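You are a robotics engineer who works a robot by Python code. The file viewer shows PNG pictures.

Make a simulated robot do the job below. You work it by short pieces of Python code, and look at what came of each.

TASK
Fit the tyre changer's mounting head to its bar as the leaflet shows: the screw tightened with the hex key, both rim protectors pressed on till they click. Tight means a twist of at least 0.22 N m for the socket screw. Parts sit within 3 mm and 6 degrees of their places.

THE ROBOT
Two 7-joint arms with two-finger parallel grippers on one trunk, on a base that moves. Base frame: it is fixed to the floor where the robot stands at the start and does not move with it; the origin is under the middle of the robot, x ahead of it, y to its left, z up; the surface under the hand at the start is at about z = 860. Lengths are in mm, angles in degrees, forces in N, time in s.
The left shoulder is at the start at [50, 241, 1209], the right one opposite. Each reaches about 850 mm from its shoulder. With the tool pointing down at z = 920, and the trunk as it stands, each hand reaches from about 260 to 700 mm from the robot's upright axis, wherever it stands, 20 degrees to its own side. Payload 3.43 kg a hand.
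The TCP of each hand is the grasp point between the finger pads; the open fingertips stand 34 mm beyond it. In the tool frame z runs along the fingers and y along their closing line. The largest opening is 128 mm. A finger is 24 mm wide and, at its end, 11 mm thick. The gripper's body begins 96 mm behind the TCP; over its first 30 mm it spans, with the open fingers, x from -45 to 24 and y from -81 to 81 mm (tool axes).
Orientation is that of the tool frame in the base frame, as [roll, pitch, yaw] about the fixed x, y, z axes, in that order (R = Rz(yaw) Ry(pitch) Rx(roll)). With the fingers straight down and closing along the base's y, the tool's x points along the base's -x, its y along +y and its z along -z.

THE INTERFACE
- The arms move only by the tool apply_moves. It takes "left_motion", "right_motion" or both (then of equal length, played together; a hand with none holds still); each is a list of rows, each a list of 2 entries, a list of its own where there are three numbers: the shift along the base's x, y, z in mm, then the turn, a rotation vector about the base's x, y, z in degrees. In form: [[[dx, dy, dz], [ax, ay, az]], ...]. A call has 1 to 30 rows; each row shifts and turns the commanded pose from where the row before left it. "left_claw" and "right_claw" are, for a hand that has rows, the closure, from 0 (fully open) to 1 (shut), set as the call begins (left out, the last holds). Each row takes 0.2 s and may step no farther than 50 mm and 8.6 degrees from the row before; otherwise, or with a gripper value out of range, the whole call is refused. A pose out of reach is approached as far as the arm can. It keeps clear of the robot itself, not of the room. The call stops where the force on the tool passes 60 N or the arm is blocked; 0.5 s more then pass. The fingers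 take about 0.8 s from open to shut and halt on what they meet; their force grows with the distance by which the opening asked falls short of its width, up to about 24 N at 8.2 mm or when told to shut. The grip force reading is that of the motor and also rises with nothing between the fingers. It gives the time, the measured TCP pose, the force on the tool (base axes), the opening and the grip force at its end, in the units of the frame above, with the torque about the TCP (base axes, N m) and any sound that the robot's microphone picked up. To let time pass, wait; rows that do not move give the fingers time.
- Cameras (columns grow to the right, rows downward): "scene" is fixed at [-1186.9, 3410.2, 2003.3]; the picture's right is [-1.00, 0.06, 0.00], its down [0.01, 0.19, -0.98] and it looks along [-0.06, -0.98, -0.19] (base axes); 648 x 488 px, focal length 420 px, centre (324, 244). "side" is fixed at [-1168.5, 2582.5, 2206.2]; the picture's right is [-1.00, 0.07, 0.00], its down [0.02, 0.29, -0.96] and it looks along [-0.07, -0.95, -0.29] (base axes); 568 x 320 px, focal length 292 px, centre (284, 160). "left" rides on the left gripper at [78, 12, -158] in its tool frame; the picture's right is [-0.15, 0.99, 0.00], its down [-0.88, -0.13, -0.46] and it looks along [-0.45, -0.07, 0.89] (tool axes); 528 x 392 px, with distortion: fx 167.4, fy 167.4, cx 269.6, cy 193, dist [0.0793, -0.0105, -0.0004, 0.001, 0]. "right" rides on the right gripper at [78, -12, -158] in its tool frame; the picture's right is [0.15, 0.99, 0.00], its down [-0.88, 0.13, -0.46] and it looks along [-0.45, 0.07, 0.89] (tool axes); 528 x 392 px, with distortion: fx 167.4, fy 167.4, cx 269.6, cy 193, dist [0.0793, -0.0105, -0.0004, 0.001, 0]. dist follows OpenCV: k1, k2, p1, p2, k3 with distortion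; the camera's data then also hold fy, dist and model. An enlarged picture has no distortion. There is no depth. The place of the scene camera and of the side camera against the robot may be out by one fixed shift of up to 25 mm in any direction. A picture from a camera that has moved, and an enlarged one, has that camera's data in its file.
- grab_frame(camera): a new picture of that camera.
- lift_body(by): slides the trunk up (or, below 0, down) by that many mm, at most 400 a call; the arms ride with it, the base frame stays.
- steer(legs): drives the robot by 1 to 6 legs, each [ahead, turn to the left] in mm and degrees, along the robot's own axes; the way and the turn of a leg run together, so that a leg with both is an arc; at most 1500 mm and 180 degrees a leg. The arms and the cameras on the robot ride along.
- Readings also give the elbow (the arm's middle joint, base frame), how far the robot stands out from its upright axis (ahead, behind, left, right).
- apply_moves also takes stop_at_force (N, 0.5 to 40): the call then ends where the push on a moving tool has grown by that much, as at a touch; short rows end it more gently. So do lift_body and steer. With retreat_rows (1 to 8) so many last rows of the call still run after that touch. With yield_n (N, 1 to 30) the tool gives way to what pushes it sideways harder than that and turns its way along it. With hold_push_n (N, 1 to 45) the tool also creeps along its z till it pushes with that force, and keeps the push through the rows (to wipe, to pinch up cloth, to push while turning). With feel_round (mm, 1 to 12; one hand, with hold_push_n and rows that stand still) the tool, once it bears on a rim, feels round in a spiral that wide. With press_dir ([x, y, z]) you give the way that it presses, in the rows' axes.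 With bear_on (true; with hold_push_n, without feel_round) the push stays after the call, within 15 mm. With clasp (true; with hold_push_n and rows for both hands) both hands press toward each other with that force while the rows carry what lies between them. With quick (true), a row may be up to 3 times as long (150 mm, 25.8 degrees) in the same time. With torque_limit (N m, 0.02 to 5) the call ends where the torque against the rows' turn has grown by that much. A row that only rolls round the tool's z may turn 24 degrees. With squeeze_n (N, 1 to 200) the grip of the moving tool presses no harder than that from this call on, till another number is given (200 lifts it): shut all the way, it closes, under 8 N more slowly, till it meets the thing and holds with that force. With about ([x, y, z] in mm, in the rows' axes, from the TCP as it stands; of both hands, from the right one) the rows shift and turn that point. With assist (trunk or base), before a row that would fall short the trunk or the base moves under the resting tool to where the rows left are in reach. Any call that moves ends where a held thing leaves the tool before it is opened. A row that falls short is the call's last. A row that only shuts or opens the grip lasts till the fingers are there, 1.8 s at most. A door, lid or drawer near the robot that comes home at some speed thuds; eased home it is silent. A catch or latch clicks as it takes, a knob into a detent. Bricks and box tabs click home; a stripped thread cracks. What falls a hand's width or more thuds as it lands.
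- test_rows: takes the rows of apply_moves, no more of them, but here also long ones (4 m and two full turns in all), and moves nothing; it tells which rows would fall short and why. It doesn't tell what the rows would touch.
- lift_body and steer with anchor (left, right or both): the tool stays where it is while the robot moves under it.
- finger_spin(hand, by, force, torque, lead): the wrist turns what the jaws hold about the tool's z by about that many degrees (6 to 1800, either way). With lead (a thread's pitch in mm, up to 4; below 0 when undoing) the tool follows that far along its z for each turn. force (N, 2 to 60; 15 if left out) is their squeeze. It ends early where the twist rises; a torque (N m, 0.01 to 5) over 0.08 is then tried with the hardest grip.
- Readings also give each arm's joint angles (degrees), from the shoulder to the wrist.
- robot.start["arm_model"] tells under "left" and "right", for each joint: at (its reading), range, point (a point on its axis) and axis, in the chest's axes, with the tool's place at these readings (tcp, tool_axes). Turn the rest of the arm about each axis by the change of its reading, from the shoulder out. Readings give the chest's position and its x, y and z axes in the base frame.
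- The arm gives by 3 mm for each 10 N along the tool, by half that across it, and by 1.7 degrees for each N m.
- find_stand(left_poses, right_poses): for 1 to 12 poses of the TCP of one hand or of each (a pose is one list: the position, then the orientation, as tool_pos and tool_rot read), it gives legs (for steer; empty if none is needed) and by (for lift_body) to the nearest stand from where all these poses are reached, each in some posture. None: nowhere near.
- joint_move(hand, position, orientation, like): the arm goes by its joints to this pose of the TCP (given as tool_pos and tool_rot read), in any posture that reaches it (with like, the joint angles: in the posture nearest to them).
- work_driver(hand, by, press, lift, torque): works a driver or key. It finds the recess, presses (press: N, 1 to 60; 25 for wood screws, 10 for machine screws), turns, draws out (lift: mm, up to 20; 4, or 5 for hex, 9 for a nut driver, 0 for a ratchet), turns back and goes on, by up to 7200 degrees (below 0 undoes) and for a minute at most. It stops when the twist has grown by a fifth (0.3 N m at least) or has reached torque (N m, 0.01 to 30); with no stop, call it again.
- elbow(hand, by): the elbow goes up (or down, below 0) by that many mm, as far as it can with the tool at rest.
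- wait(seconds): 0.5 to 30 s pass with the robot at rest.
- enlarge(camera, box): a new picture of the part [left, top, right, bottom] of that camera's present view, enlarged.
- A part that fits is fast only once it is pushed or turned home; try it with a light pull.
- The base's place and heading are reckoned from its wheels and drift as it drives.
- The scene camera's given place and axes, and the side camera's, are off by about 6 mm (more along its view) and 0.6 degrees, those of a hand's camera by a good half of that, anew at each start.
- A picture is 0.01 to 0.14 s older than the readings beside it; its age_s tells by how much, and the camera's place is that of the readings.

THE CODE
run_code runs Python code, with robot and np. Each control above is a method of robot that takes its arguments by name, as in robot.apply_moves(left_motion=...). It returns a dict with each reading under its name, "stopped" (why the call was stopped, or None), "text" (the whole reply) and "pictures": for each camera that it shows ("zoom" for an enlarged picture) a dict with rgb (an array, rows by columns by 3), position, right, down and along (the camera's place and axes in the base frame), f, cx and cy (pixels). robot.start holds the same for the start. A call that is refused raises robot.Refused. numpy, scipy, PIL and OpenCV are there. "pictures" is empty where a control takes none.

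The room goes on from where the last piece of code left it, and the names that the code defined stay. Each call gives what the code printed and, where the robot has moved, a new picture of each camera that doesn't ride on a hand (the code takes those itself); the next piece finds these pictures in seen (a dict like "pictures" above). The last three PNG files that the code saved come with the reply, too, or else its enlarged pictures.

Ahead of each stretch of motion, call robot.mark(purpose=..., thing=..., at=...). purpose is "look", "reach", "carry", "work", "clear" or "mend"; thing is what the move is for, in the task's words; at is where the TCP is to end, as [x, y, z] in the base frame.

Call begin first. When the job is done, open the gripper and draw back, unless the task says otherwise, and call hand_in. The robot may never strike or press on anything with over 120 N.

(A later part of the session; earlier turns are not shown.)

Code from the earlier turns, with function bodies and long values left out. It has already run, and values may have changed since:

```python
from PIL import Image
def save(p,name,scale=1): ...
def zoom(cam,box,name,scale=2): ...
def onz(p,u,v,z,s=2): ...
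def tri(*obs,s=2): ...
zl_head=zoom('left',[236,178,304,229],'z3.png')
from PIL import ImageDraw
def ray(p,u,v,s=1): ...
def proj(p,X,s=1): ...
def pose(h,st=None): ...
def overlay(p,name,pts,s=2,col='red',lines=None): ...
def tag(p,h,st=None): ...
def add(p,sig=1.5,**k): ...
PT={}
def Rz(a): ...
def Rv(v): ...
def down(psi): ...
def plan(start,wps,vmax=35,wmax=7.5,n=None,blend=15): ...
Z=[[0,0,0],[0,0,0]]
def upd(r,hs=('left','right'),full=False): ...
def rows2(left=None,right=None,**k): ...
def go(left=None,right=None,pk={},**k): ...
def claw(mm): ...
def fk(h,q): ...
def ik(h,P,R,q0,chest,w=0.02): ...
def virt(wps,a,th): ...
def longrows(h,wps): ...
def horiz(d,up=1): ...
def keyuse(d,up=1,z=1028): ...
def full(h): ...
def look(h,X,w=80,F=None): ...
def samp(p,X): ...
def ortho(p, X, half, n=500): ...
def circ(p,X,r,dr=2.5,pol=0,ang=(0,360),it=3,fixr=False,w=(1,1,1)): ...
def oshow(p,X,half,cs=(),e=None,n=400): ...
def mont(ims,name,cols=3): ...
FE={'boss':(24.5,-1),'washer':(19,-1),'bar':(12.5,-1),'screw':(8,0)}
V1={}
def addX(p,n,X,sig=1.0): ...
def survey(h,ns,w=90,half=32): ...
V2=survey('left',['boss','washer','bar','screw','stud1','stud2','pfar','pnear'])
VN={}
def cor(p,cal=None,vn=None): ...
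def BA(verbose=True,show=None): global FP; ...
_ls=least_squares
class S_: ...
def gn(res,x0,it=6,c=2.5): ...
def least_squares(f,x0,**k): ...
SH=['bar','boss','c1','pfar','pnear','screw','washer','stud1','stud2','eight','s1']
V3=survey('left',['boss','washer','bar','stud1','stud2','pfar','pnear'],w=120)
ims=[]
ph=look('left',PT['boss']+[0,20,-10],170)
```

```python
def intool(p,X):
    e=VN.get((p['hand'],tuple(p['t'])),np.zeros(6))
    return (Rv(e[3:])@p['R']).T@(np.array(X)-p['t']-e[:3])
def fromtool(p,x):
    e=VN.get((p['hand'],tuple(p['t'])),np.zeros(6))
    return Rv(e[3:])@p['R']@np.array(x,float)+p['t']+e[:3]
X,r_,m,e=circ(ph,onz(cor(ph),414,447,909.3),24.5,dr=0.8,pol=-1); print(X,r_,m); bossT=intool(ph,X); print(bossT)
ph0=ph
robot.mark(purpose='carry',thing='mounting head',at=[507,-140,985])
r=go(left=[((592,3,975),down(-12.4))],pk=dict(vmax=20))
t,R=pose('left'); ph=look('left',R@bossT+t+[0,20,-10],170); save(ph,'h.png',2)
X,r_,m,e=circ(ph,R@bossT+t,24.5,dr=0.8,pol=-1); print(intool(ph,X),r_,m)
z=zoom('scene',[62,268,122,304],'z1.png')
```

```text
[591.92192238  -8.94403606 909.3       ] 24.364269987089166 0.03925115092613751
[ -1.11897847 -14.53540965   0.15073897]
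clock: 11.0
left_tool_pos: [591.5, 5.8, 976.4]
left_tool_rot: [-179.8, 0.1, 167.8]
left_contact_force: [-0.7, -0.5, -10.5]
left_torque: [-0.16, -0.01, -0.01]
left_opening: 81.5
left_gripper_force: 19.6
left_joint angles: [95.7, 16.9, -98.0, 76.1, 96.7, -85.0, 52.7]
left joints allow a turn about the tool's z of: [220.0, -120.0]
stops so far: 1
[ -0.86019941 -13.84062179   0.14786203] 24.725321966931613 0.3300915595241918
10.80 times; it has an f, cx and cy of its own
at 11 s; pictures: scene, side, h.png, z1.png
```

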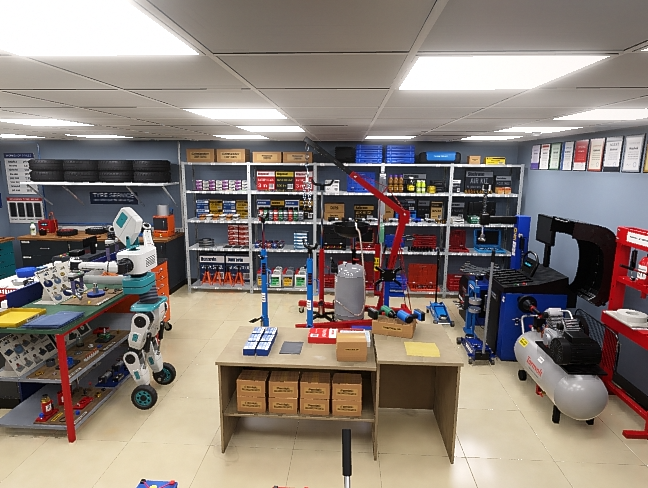

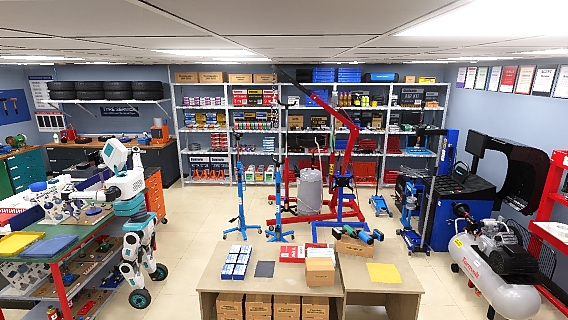

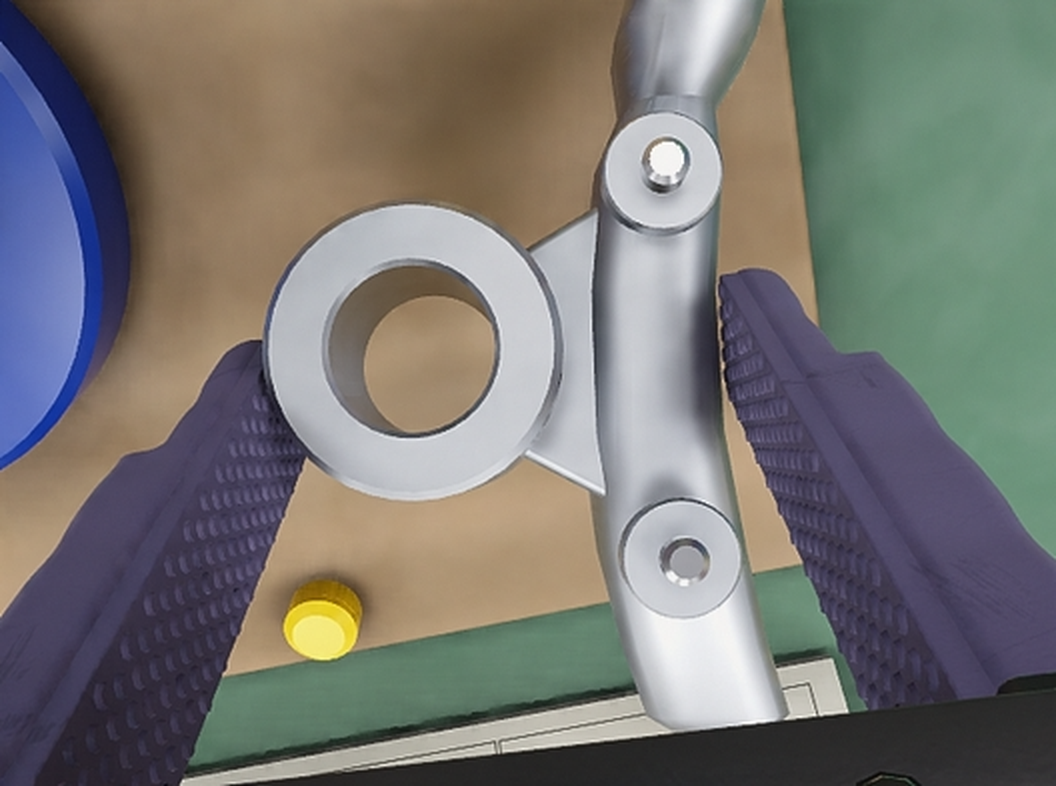

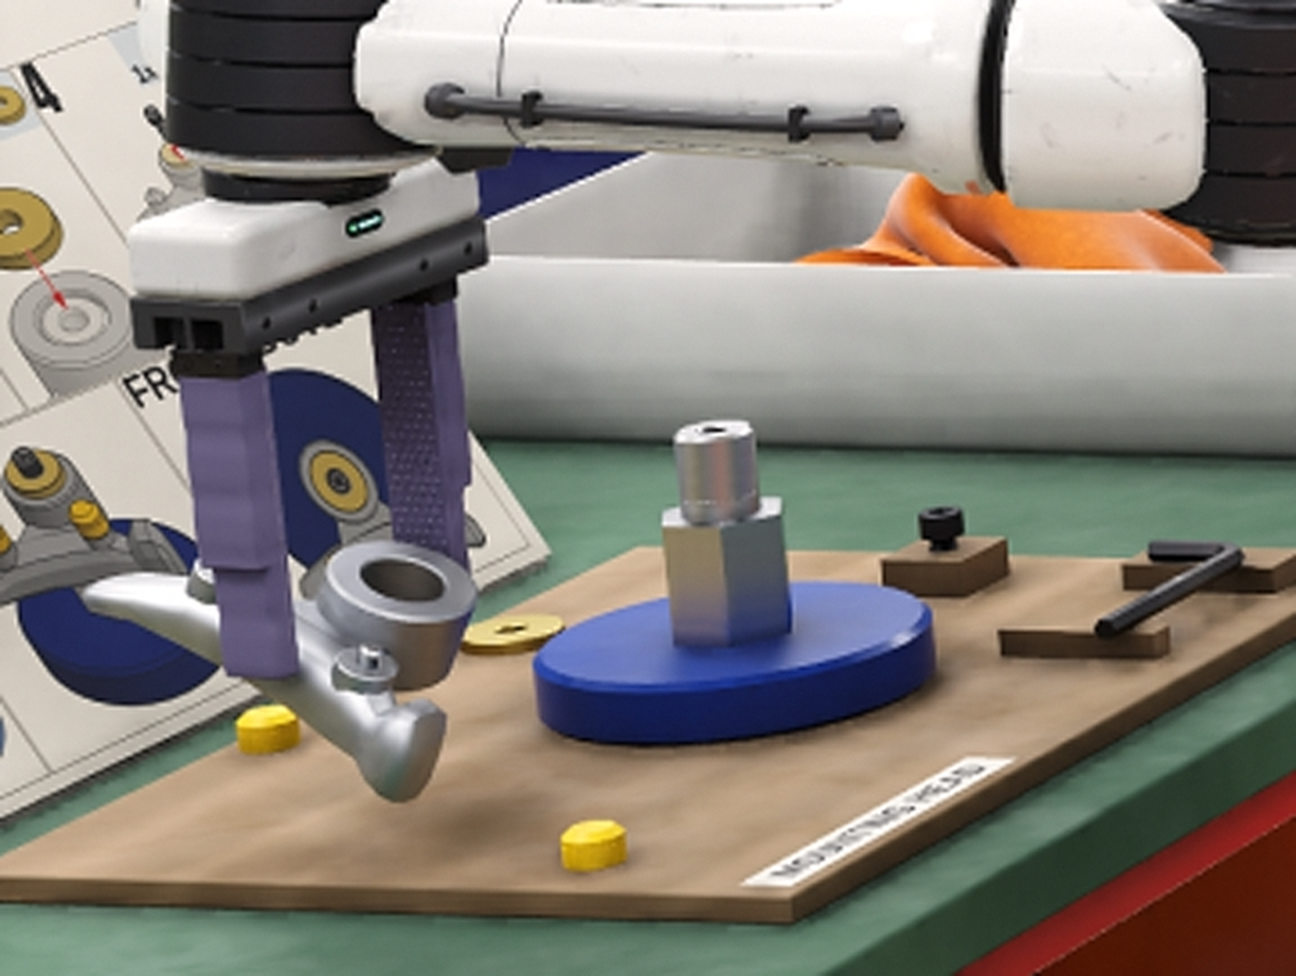

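```python
def tcam(p):
    q=cor(p,None,{}); q=dict(q); R=p['R']; q['position']=R.T@(q['position']-p['t'])
    for k in ('right','down','along'): q[k]=R.T@q[k]
    return q
c0=tcam(ph0); c1=tcam(ph)
A0={'boss':(414,447,0.15),'s1':(661,241,-1.2),'s2':(704,606,-1.2),'p1':(654,226,6),'p2':(698,582,6),'w1':(584,243,11),'w2':(617,512,11)}
A1={'boss':(411,347),'s1':(666,158),'s2':(685,562),'p1':(664,171),'p2':(681,558),'w1':(597,209),'w2':(605,495)}
M0={k:onz(c0,*v) for k,v in A0.items()}
ring=[(269,347),(554,347),(412,205),(412,490)]
def f(x):
    R=Rv(x[3:]); r=[]
    for k in A1: r+=list(proj(c1,R@M0[k]+x[:3],2)[0]-A1[k])
    C=R@M0['boss']+x[:3]; n=R[:,2]
    for u,v in ring:
        o,d=ray(c1,u,v,2); X=o+d*((C-o)@n)/(d@n); r.append((np.linalg.norm(X-C)-24.4)*5)
    return np.array(r)
s=least_squares(f,[8,0,0,0,-20,0]); print(s.x.round(2),s.fun.round(1)); print({k:v.round(1) for k,v in M0.items()})
R=Rv(s.x[3:])
for y in (-41,41):
    g=least_squares(lambda q:(R@np.array([q[0],y,q[1]])+s.x[:3]-[q[0],y,q[1]])[[0,2]],[0,20]); print('pivot',y,g.x.round(1))
print('com',(R@(M0['boss']+[8,29,19])+s.x[:3]).round(1))
print(robot.grab_frame(camera='left').keys())
```

```text
[ 11.88  -0.08  12.44  -4.7  -35.66   5.27] [-2.3 -3.4 -4.   3.4  1.5  3.8 -3.   5.1  4.9  7.3  2.6 -4.9  0.8 -9.9  1.8  2.4  0.9  3.5]
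{'boss': array([ -0. , -14.2,   0.2]), 's1': array([28.9, 29.4, -1.2]), 's2': array([-38.5,  31.2,  -1.2]), 'p1': array([29.3, 29.2,  6. ]), 'p2': array([-38.2,  31.2,   6. ]), 'w1': array([26.9, 18.2, 11. ]), 'w2': array([-24. ,  18.1,  11. ])}
pivot -41 [-18.8  30.8]
pivot 41 [-8.  18.6]
com [ 6.2 16.4 31. ]
dict_keys(['stopped', 'text', 'taken', 'pictures'])
at 11 s; pictures: none, as the robot has not moved
```

```python
robot.mark(purpose='mend',thing='mounting head',at=[591,5,914])
r=upd(robot.apply_moves(left_motion=[[[0,0,-5],[0,0,0]]]*10+[[[0,0,-2.5],[0,0,0]]]*6,stop_at_force=13),['left'])
t,R=pose('left'); ph=look('left',R@bossT+t+[0,20,-10],170); save(ph,'h.png',2)
z=zoom('scene',[62,268,122,304],'z1.png')
```

```text
clock: 13.5
left_tool_pos: [591.1, 0.8, 935.1]
left_tool_rot: [179.2, 0.3, 167.6]
left_contact_force: [-2.0, -2.1, 0.0]
left_torque: [-0.28, 0.16, 0.01]
left_opening: 51.1
left_gripper_force: 24.5
left_joint angles: [91.5, 15.4, -99.4, 74.9, 93.2, -82.1, 53.2]
left joints allow a turn about the tool's z of: [220.0, -120.0]
stops so far: 1
stopped in row 10 (left hand): the held thing left the tool; the commanded pose is now the measured one
10.80 times; it has an f, cx and cy of its own
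at 14 s; pictures: scene, side, h.png, z1.png
```

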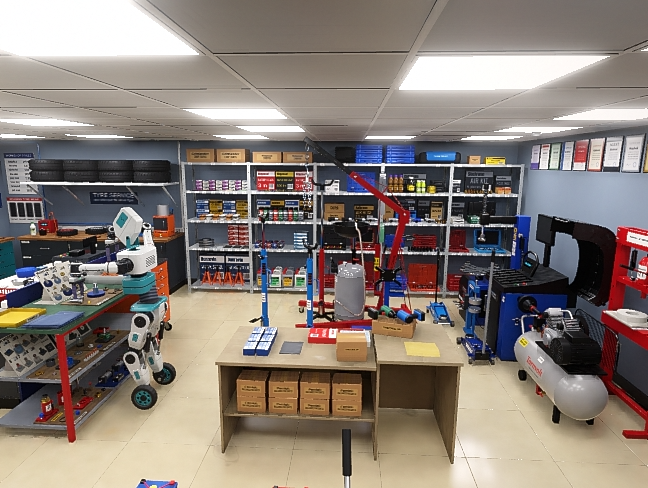

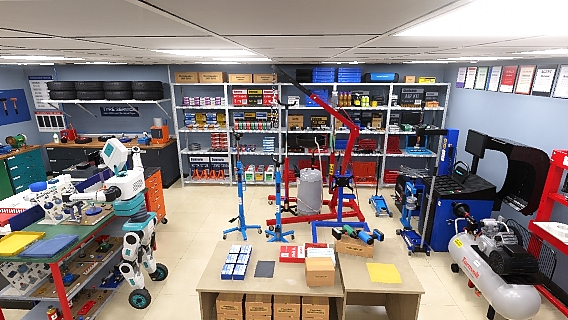

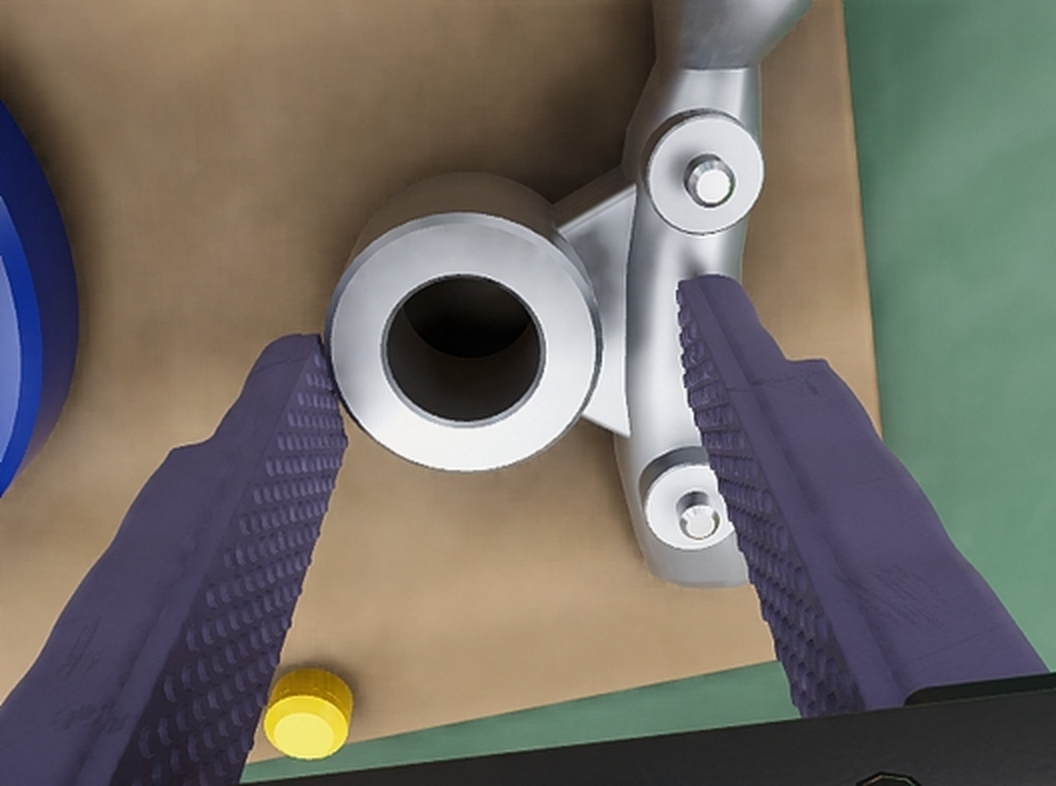

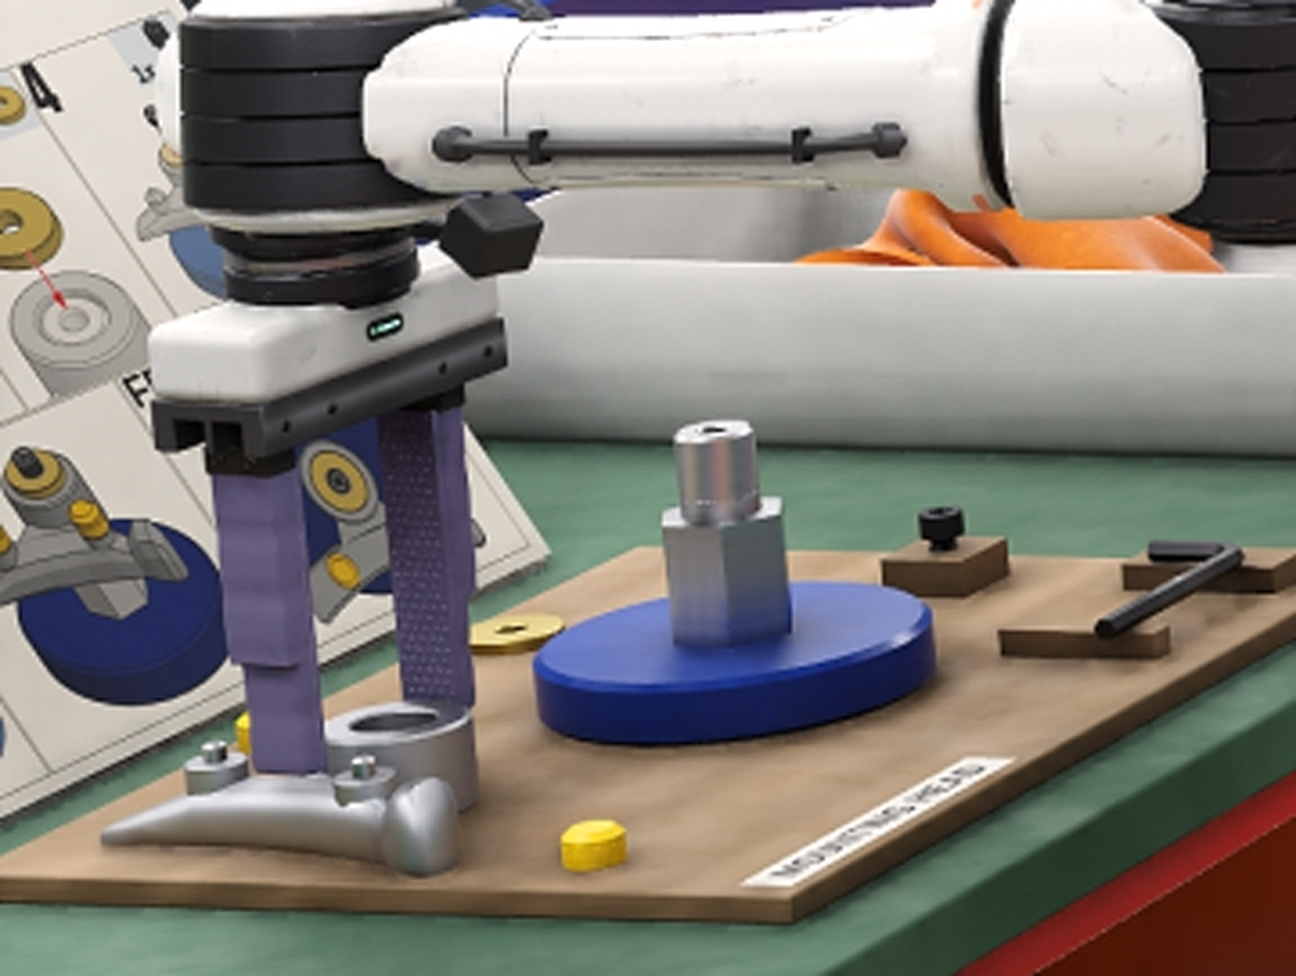

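```python
r=upd(robot.apply_moves(left_motion=[[[0,2,1.5],[0,0,0]],[[0,2,0.5],[0,0,0]],Z],left_claw=claw(108)),['left'])
ph=look('left',PT['boss']+[0,20,-10],170); save(ph,'h.png',2)
ortho(ph,np.array([594,15,909.3]),80,800).save('o.png')
```

```text
clock: 14.6
left_tool_pos: [591.2, 7.0, 937.1]
left_tool_rot: [179.6, 0.5, 167.7]
left_contact_force: [-0.1, -0.8, -0.5]
left_torque: [-0.02, 0.02, -0.01]
left_opening: 107.6
left_gripper_force: 0.0
left_joint angles: [91.7, 16.6, -99.2, 75.8, 93.2, -82.1, 53.0]
left joints allow a turn about the tool's z of: [220.0, -120.0]
stops so far: 1
at 15 s; pictures: scene, side, h.png, o.png
```

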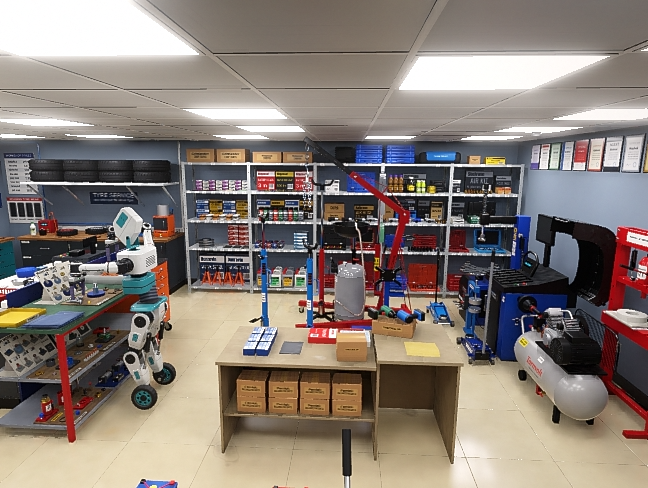

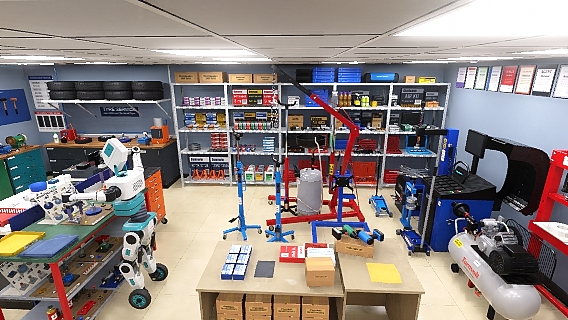

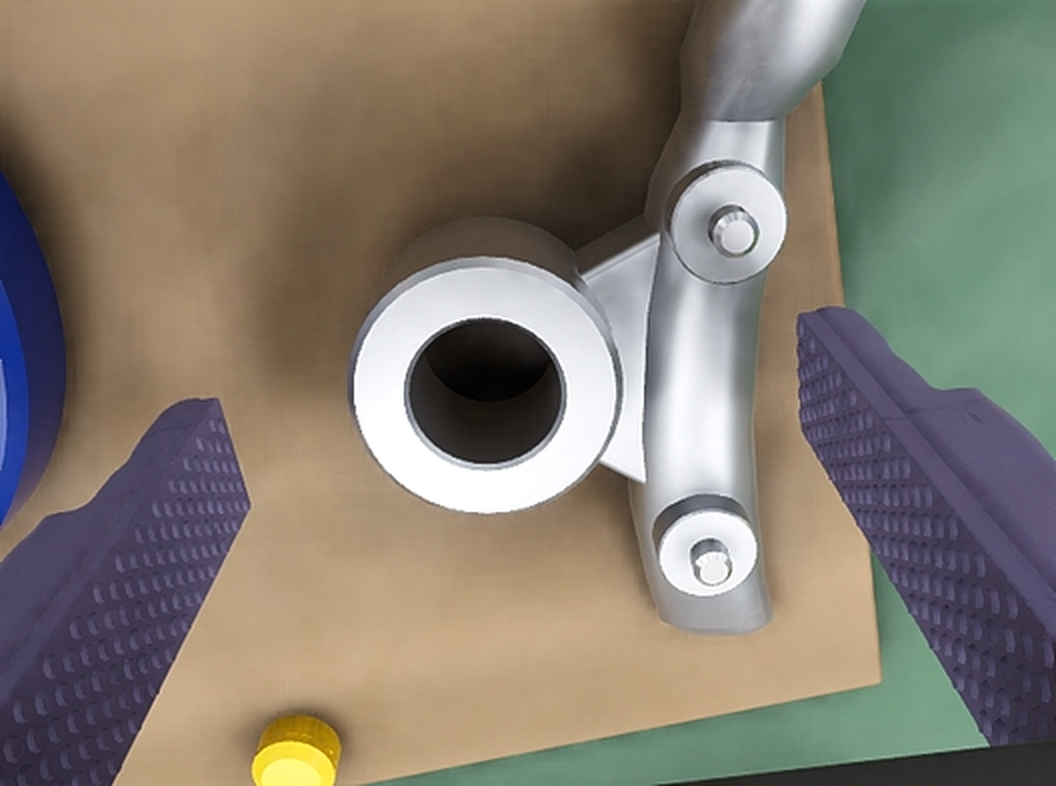

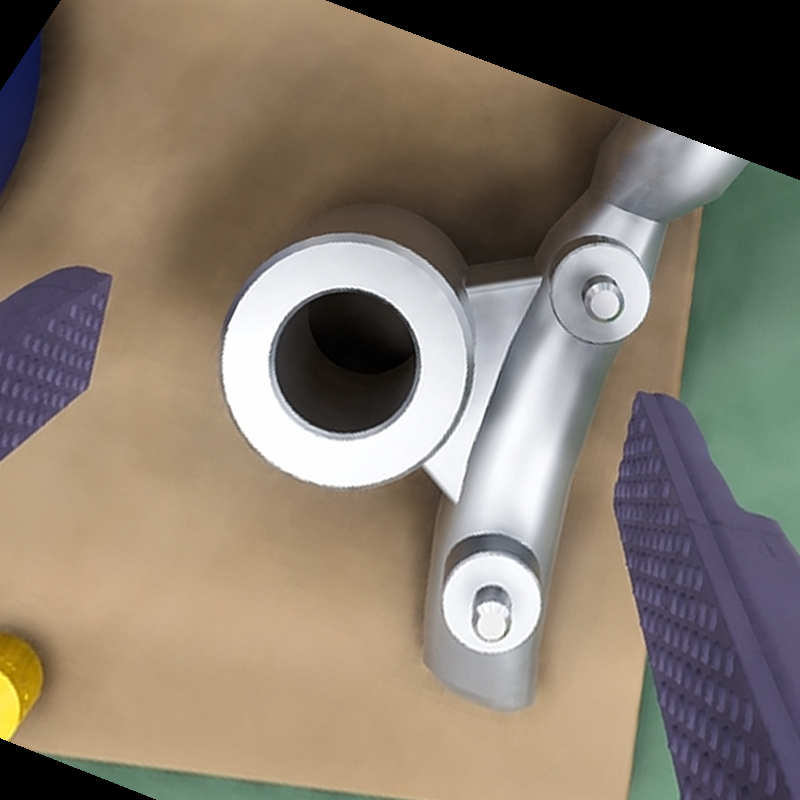

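```python
HB,r_,m,e=circ(ph,[586.7,4.3,909.3],24.4,dr=0.6,pol=-1); print(HB,r_,m)
S1,r_,m,e=circ(ph,[574.1,55.7,909.3],2.8,dr=0.5,it=1); S2,r_,m,e=circ(ph,[639.2,33.2,909.3],2.8,dr=0.5,it=1)
q=cor(ph); S1=onz(q,*proj(q,S1,2)[0],910.6); S2=onz(q,*proj(q,S2,2)[0],910.6); print(S1,S2)
hd=np.degrees(np.arctan2(*(S2-S1)[[1,0]]))+90-1.5; print(hd)
Rh=Rz(hd); S1h=Rh.T@(S1-HB); S2h=Rh.T@(S2-HB); print(S1h,S2h)
g=np.arange(-40,40,0.1)+0.05; uu,vv=np.meshgrid(g+40,-g)
im=samp(ph,np.stack([uu,vv,0*uu+888-HB[2]],-1)@Rh.T+HB); I=Image.fromarray(np.clip(im,0,255).astype(np.uint8)); d=ImageDraw.Draw(I)
for v in range(-30,31,10): d.line([0,400-v*10,800,400-v*10],fill='red'); d.text((5,400-v*10),str(v),fill='red')
for u in (50,55,60): d.line([u*10,0,u*10,800],fill='cyan')
I.save('o.png')
for v in range(-24,25,4):
    row=im[400-v*10,520:620]; c=(row[:,0]-row[:,2])/row.sum(1); print(v,52+np.argmax(c>0.12)*0.1,end='; ')
z=zoom('side',[62,212,88,227],'z1.png'); z=zoom('scene',[64,292,90,305],'z2.png')
```

```text
[586.92096086   3.9351684  909.3       ] 24.464408929434533 0.020812267579543686
[573.76491579  55.5852104  910.6       ] [638.31327248  33.3462485  910.6       ]
69.48954135353794
[43.76626192 30.41911699  1.3       ] [ 45.55341372 -37.8294571    1.3       ]
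-24 58.3; -20 57.1; -16 56.4; -12 56.4; -8 56.1; -4 56.1; 0 56.0; 4 55.8; 8 55.6; 12 55.7; 16 56.2; 20 57.6; 24 59.0; 16.00 times; it has an f, cx and cy of its own
16.00 times; it has an f, cx and cy of its own
at 15 s; pictures: o.png, z1.png, z2.png
```

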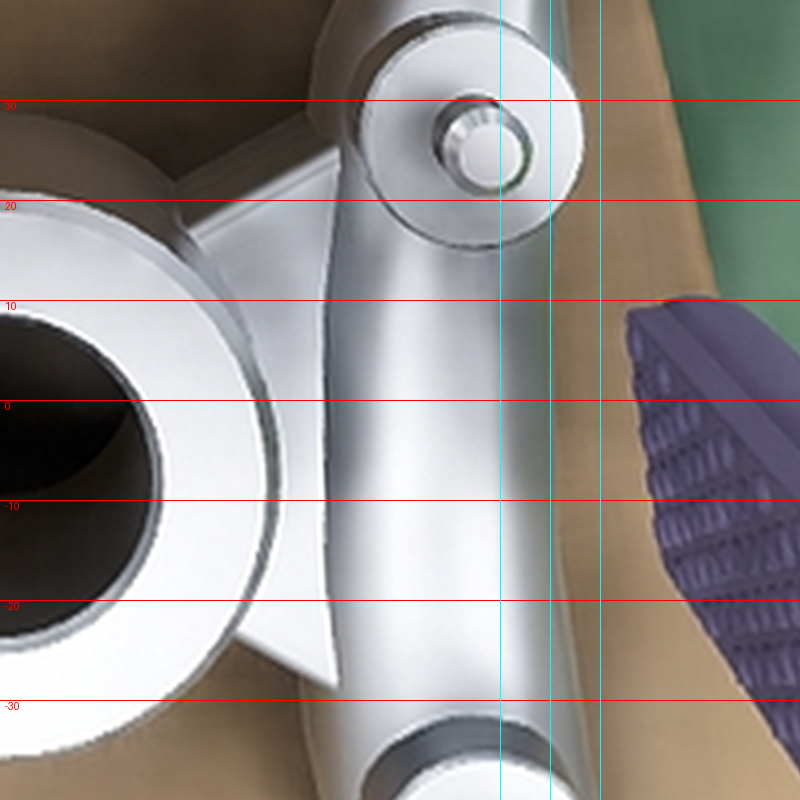

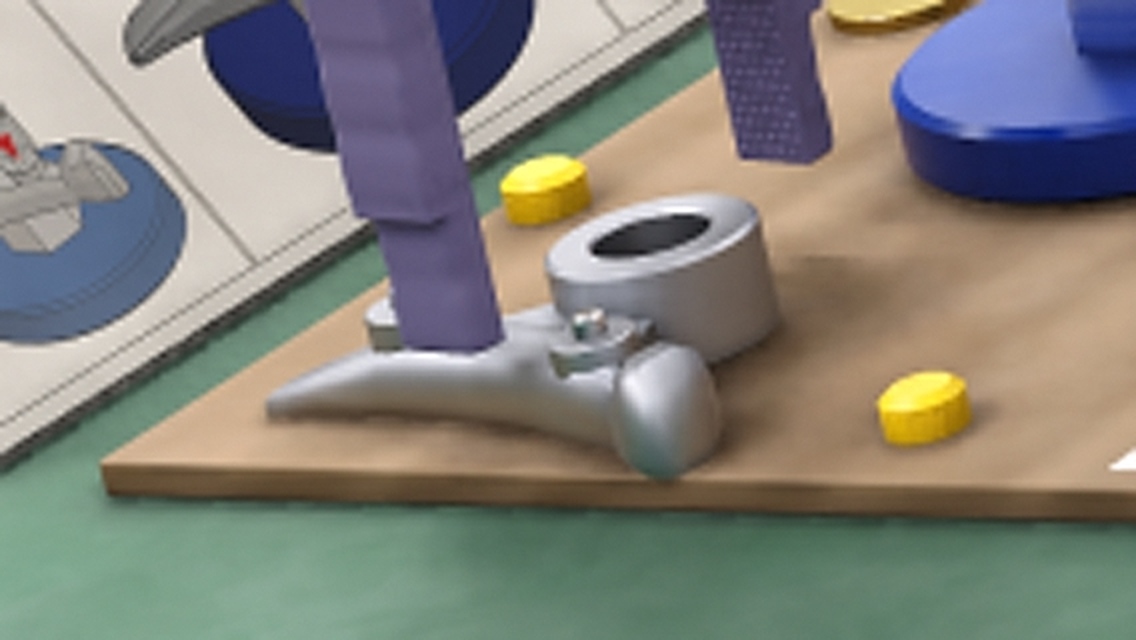

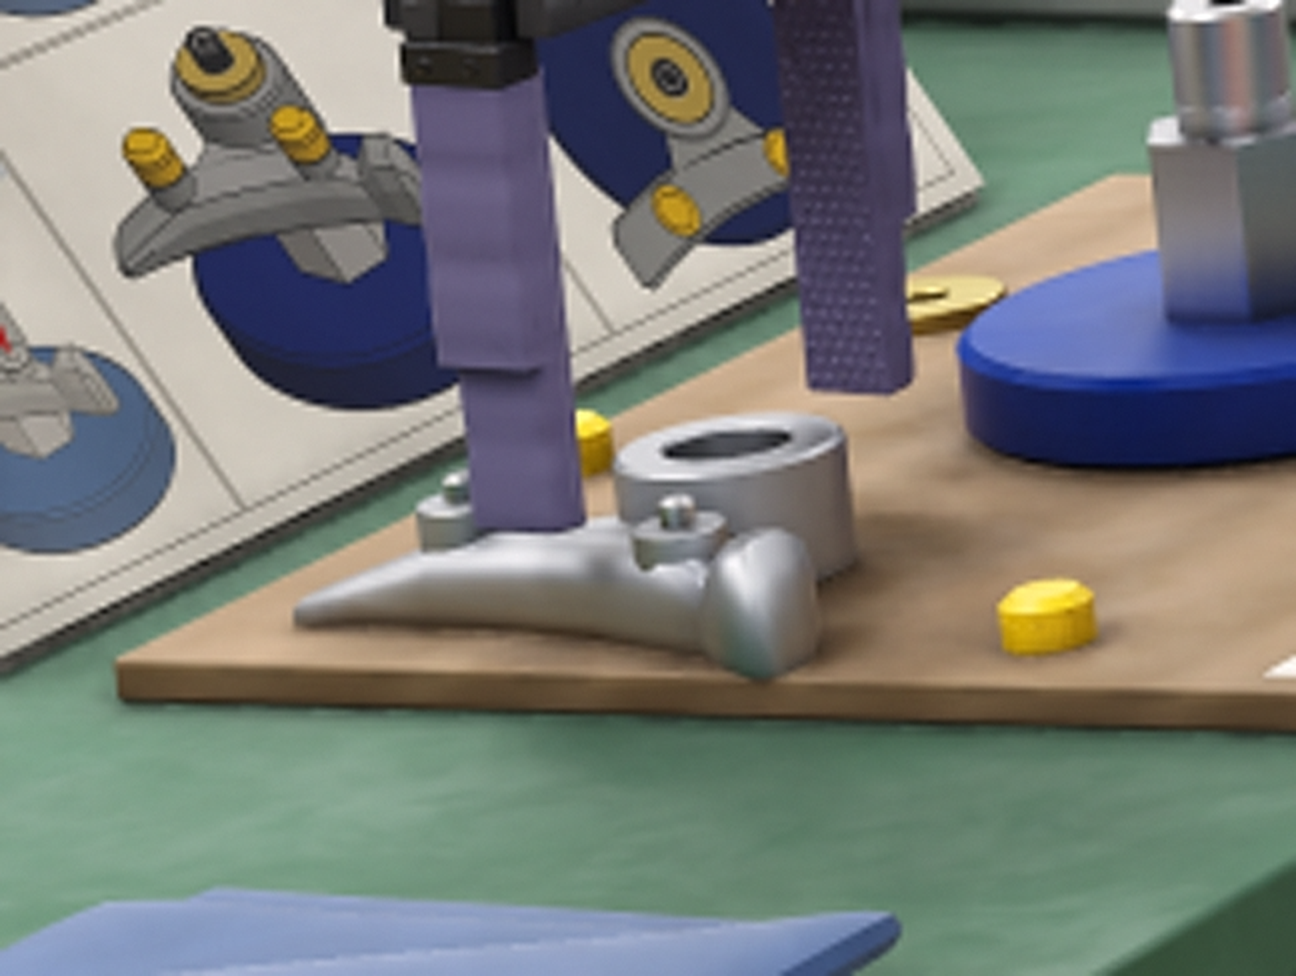

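```python
robot.mark(purpose='mend',thing='mounting head',at=[595.8,17.3,909.5])
r=go(left=[((595.8,17.3,909.6),down(-16))],pk=dict(vmax=12))
t,R=pose('left'); ph=look('left',HB+[0,20,-10],170)
X,r_,m,e=circ(ph,HB,24.4,dr=1.0,pol=-1); print(X,intool(ph,X),r_,m)
r=upd(robot.apply_moves(left_motion=[Z],left_claw=1.0),['left'])
ph0=look('left',HB+[0,20,-10],170); save(ph0,'h0.png',2)
X,r_,m,e=circ(ph0,X,24.4,dr=1.0,pol=-1); print(X,intool(ph0,X),r_,m); bossT=intool(ph0,X)
```

```text
clock: 15.9
left_tool_pos: [594.5, 18.4, 910.7]
left_tool_rot: [-179.9, -0.2, 164.1]
left_contact_force: [-0.4, 0.6, -0.5]
left_torque: [-0.04, 0.0, -0.01]
left_opening: 107.6
left_gripper_force: 0.0
left_joint angles: [88.7, 17.6, -99.8, 74.6, 91.6, -79.9, 47.3]
left joints allow a turn about the tool's z of: [220.0, -120.0]
stops so far: 1
[586.19725639   5.18724179 909.3       ] [  4.36042109 -14.97937568   1.44137546] 24.267156986160245 0.2682294335006681
clock: 17.2
left_tool_pos: [594.3, 17.9, 910.8]
left_tool_rot: [-179.9, -0.2, 164.0]
left_contact_force: [-0.3, 0.6, -0.1]
left_mean force: [-0.13, 0.03, -0.15]
left_torque: [-0.01, -0.04, 0.01]
left_opening: 81.8
left_gripper_force: 23.9
left_joint angles: [88.7, 17.6, -99.7, 74.6, 91.6, -79.8, 47.4]
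left joints allow a turn about the tool's z of: [220.0, -120.0]
stops so far: 1
[585.82833165   5.31935169 909.3       ] [  4.67052919 -14.42573515   1.54149242] 24.03541206711431 0.03911357472660626
at 17 s; pictures: scene, side, h0.png
```

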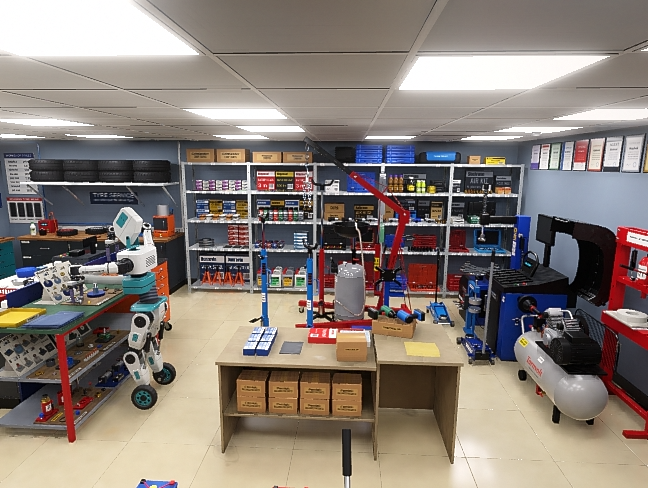

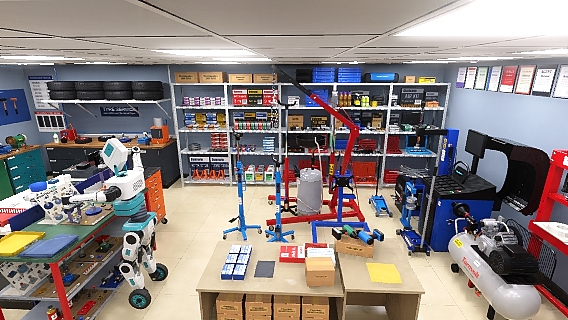

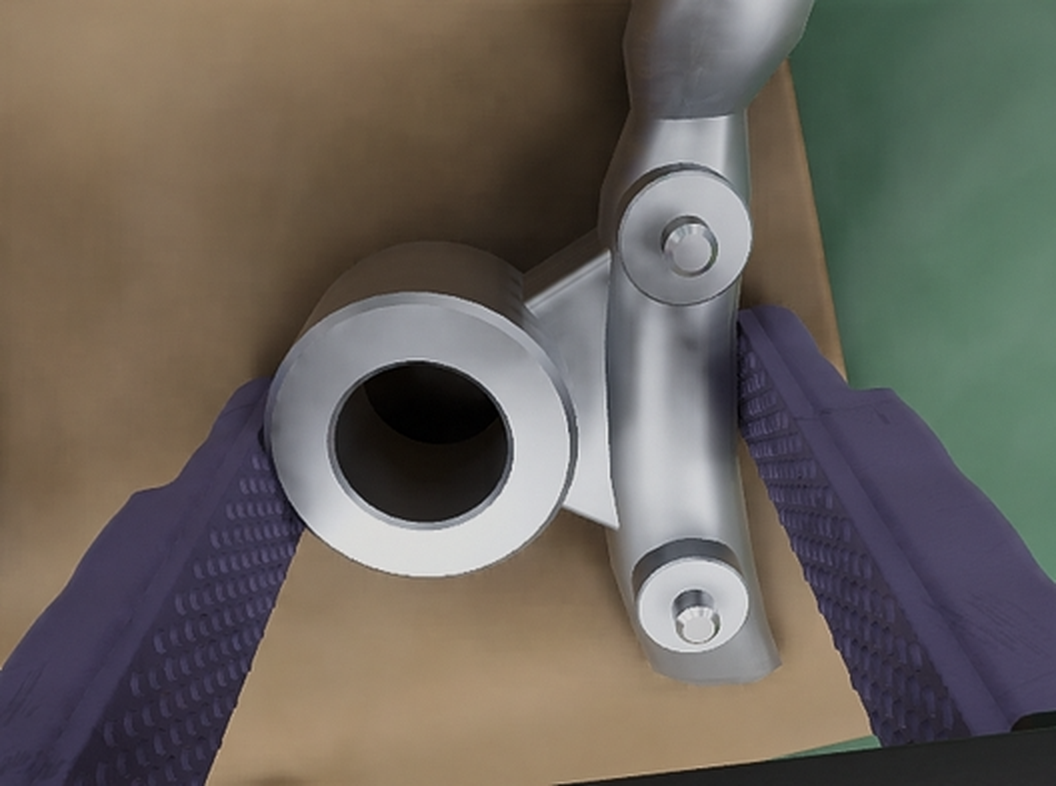

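```python
robot.mark(purpose='carry',thing='mounting head',at=[507,-137,985])
r=upd(robot.apply_moves(left_motion=[[[0,0,d],[0,0,0]] for d in (3,5,6,4)]),['left'])
def same(p0):
    # enlargement with the same box as an earlier one of this hand camera
    return tag(robot.enlarge(camera=p0['hand'],box=p0['box'])['pictures']['zoom'],p0['hand'])
def look(h,X,w=80,F=None):
    F=F or full(h); c=proj(cor(F),X)[0]; hh=w*392/528
    l=int(round(np.clip(c[0]-w/2,0,528-w))); t=int(round(np.clip(c[1]-hh/2,0,392-hh))); b=[l,t,l+int(w),t+int(hh)]
    p=tag(robot.enlarge(camera=h,box=b)['pictures']['zoom'],h); p['box']=b; return p
t,R=pose('left'); ph=look('left',R@bossT+t+[0,20,-10],170); save(ph,'h.png',2)
def headT(p,b=None,s1=None,s2=None):
    c=tcam(p); out=[]
    for X,r0,dr in ((b,24.1,1.0),(s1,9.9,0.8),(s2,9.9,0.8)):
        X,r_,m,e=circ(c,X,r0,dr=dr,pol=-1); out.append(X); print(X.round(2),round(r_,2),round(m,2),end=' | ')
    print(); return out
c0=tcam(ph0); H0=headT(ph0,bossT,onz(c0,685,237,7),onz(c0,694,605,7)); H1=headT(ph,*H0)
```

```text
clock: 18.4
left_tool_pos: [594.3, 18.0, 928.1]
left_tool_rot: [-179.9, -0.3, 164.1]
left_contact_force: [-0.2, 0.1, -9.7]
left_torque: [-0.19, -0.03, -0.03]
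left_opening: 81.7
left_gripper_force: 23.7
left_joint angles: [90.1, 18.0, -98.6, 75.3, 92.5, -81.8, 47.6]
left joints allow a turn about the tool's z of: [220.0, -120.0]
stops so far: 1
[  4.65 -14.42   1.54] 24.05 0.04 | [30.83 31.1   7.  ] 10.1 0.08 | [-35.66  27.15   7.  ] 10.25 0.08 | 
[  5.13 -14.21   1.54] 24.02 0.29 | [32.37 31.71  7.  ] 10.13 0.08 | [-35.64  27.64   7.  ] 10.19 0.12 |
at 18 s; pictures: scene, side, h.png
```

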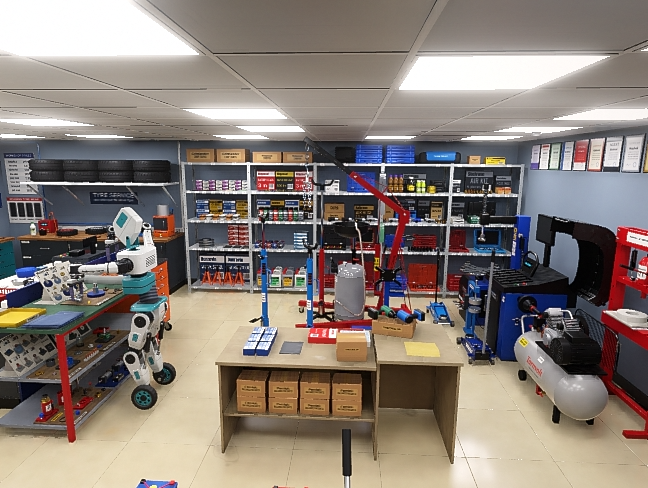

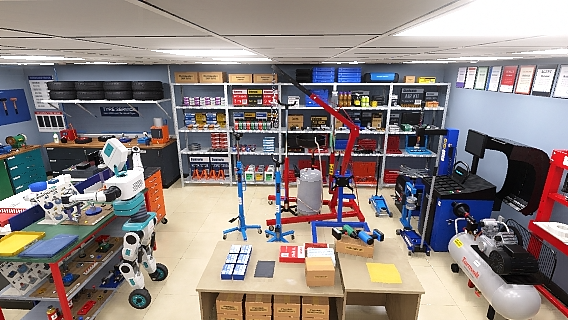

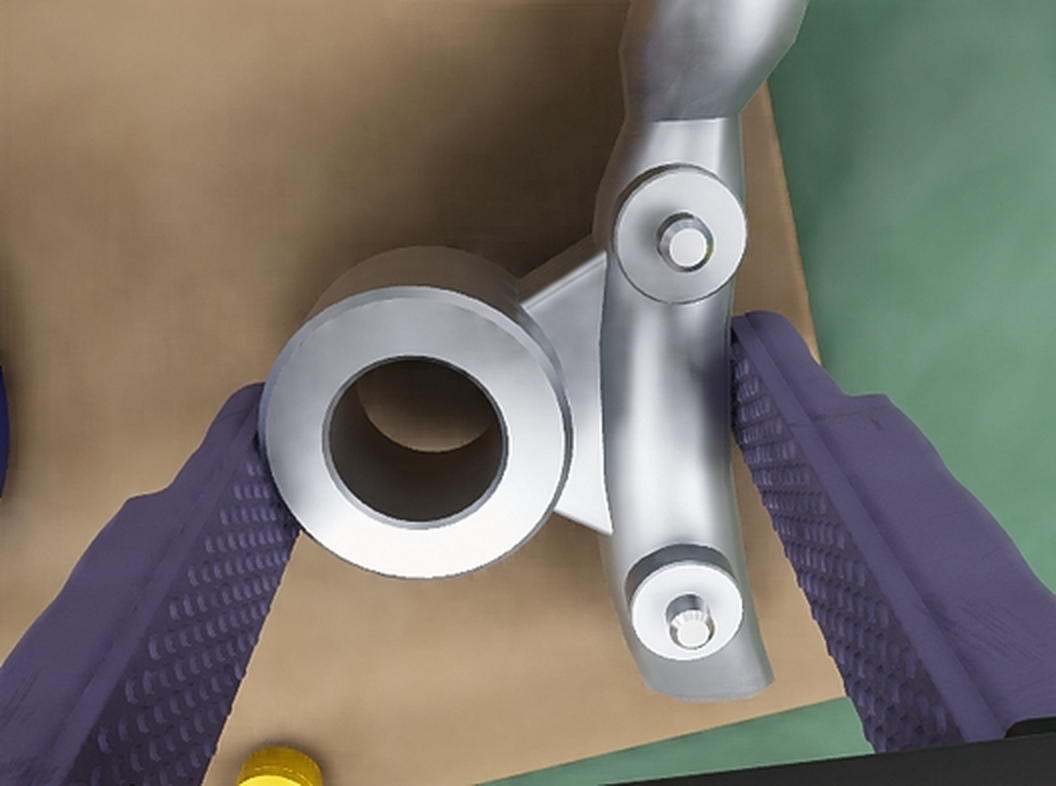

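```python
def circ3(c,X,r,n=(0,0,1),dr=1.0,pol=-1,it=4,ang=(0,360),fixn=False,fixz=False,w=(1,1,1)):
    X=np.array(X,float); n=np.array(n,float); n/=np.linalg.norm(n); a=np.radians(np.linspace(*ang,120,endpoint=False)); o=np.array(cor(c)['position'])
    for k in range(it):
        e1=np.cross([0,1,0],n); e1/=np.linalg.norm(e1); e2=np.cross(n,e1); U=np.cos(a)[:,None]*e1+np.sin(a)[:,None]*e2
        d=max(0.35,dr/1.6**k); rr=np.linspace(r-d,r+d,61)
        G=np.gradient(samp(c,X+U[:,None]*rr[None,:,None]),axis=1); g=np.linalg.norm(G,axis=2) if pol==0 else pol*(G@np.array(w,float))
        E=X+U*rr[g.argmax(1)][:,None]; D=E-o
        def f(q):
            m=n+q[3]*e1+q[4]*e2; P=o+D*(((q[:3]-o)@m)/(D@m))[:,None]
            return np.concatenate([np.linalg.norm(P-q[:3],axis=1)-q[5],q[3:5]*(1e3 if fixn else 1e-2),[(q[2]-X[2] if fixz else q[5]-r)*100]])
        s=gn(f,np.array([*X,0,0,r]),c=0.05); X=s.x[:3]; n=n+s.x[3]*e1+s.x[4]*e2; n/=np.linalg.norm(n); r=s.x[5]
    return X,n,r,np.median(np.abs(s.fun))
def pc(o): print(o[0].round(2),'tilt',np.degrees(o[1][:2]/o[1][2]).round(2),'r',round(o[2],2),'m',round(o[3],3))
for p,X in ((zl_head,PT['boss']),(V1['left','boss'][0],PT['boss']),(V2['boss'][0],PT['boss']),(V3['boss'][0],PT['boss']),(ph0,fromtool(ph0,bossT))):
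    pc(circ3(p,X,24.4,dr=0.7,fixz=True))
pc(circ3(tcam(ph0),H0[0],24.05,dr=0.5,fixz=True))
for tl in (0.03,0.06,0.09): pc(circ3(tcam(ph),[5.7,-14.2,1.54],24.05,n=(-tl,0,1),dr=0.6,fixz=True))
```

```text
[592.25  -9.33 909.27] tilt [-0.21 -0.07] r 24.43 m 0.035
[591.8   -8.54 909.27] tilt [-0.06 -0.09] r 24.43 m 0.035
[591.82  -8.82 909.27] tilt [-0.32  0.09] r 24.21 m 0.023
[591.94  -8.79 909.27] tilt [-0.24  0.  ] r 24.21 m 0.024
[585.78   5.39 909.3 ] tilt [-0.32  0.49] r 24.01 m 0.047
[  4.72 -14.38   1.54] tilt [-0.55 -0.29] r 24.01 m 0.036
[  6.54 -13.71   1.54] tilt [-1.14 -0.9 ] r 24.07 m 0.066
[  6.25 -14.03   1.54] tilt [-5.13 -0.59] r 23.99 m 0.181
[  6.23 -13.92   1.54] tilt [-4.58 -0.95] r 24.08 m 0.146
at 18 s; pictures: none, as the robot has not moved
```

```python
bossT=np.array([6.4,-14.0,1.8]); nT=np.array([-np.sin(np.radians(3)),0,np.cos(np.radians(3))])
Rt=down(87.6)@Rv([0,3,0]); BAR=PT['bar'].copy()
Pt=BAR+[0,0,14+36]-Rt@bossT; print(Pt)
w=[((588,10,985),down(0)),((560,-35,1030),down(35)@Rv([0,1.5,0])),(Pt,Rt)]
a=rows2(left=w,vmax=22,wmax=7.5); print(len(a['left_motion'])); tr=robot.test_rows(**a)['text']; print(tr)
if tr.startswith('every'):
    r=upd(robot.apply_moves(**a),['left'])
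    ph2=same(ph); save(ph2,'h.png',2); H2=headT(ph2,bossT,*H1[1:])
    z=zoom('scene',[70,266,110,296],'z1.png')
```

```text
[ 508.8065445  -134.99432826 1032.29482658]
17
every row is in reach
clock: 22.3
left_tool_pos: [509.2, -136.5, 1030.3]
left_tool_rot: [-180.0, -2.6, -92.7]
left_contact_force: [-0.3, 0.4, -9.5]
left_torque: [0.1, -0.17, -0.01]
left_opening: 81.7
left_gripper_force: 23.8
left_joint angles: [103.0, -2.3, -97.0, 71.4, 105.4, -84.6, 166.2]
left joints allow a turn about the tool's z of: [340.0, -10.0]
stops so far: 1
[  7.65 -13.97   1.8 ] 24.58 0.23 | [34.12 31.4   7.  ] 9.79 0.06 | [-34.73  27.24   7.  ] 10.12 0.32 | 
16.00 times; it has an f, cx and cy of its own
at 22 s; pictures: scene, side, h.png, z1.png
```

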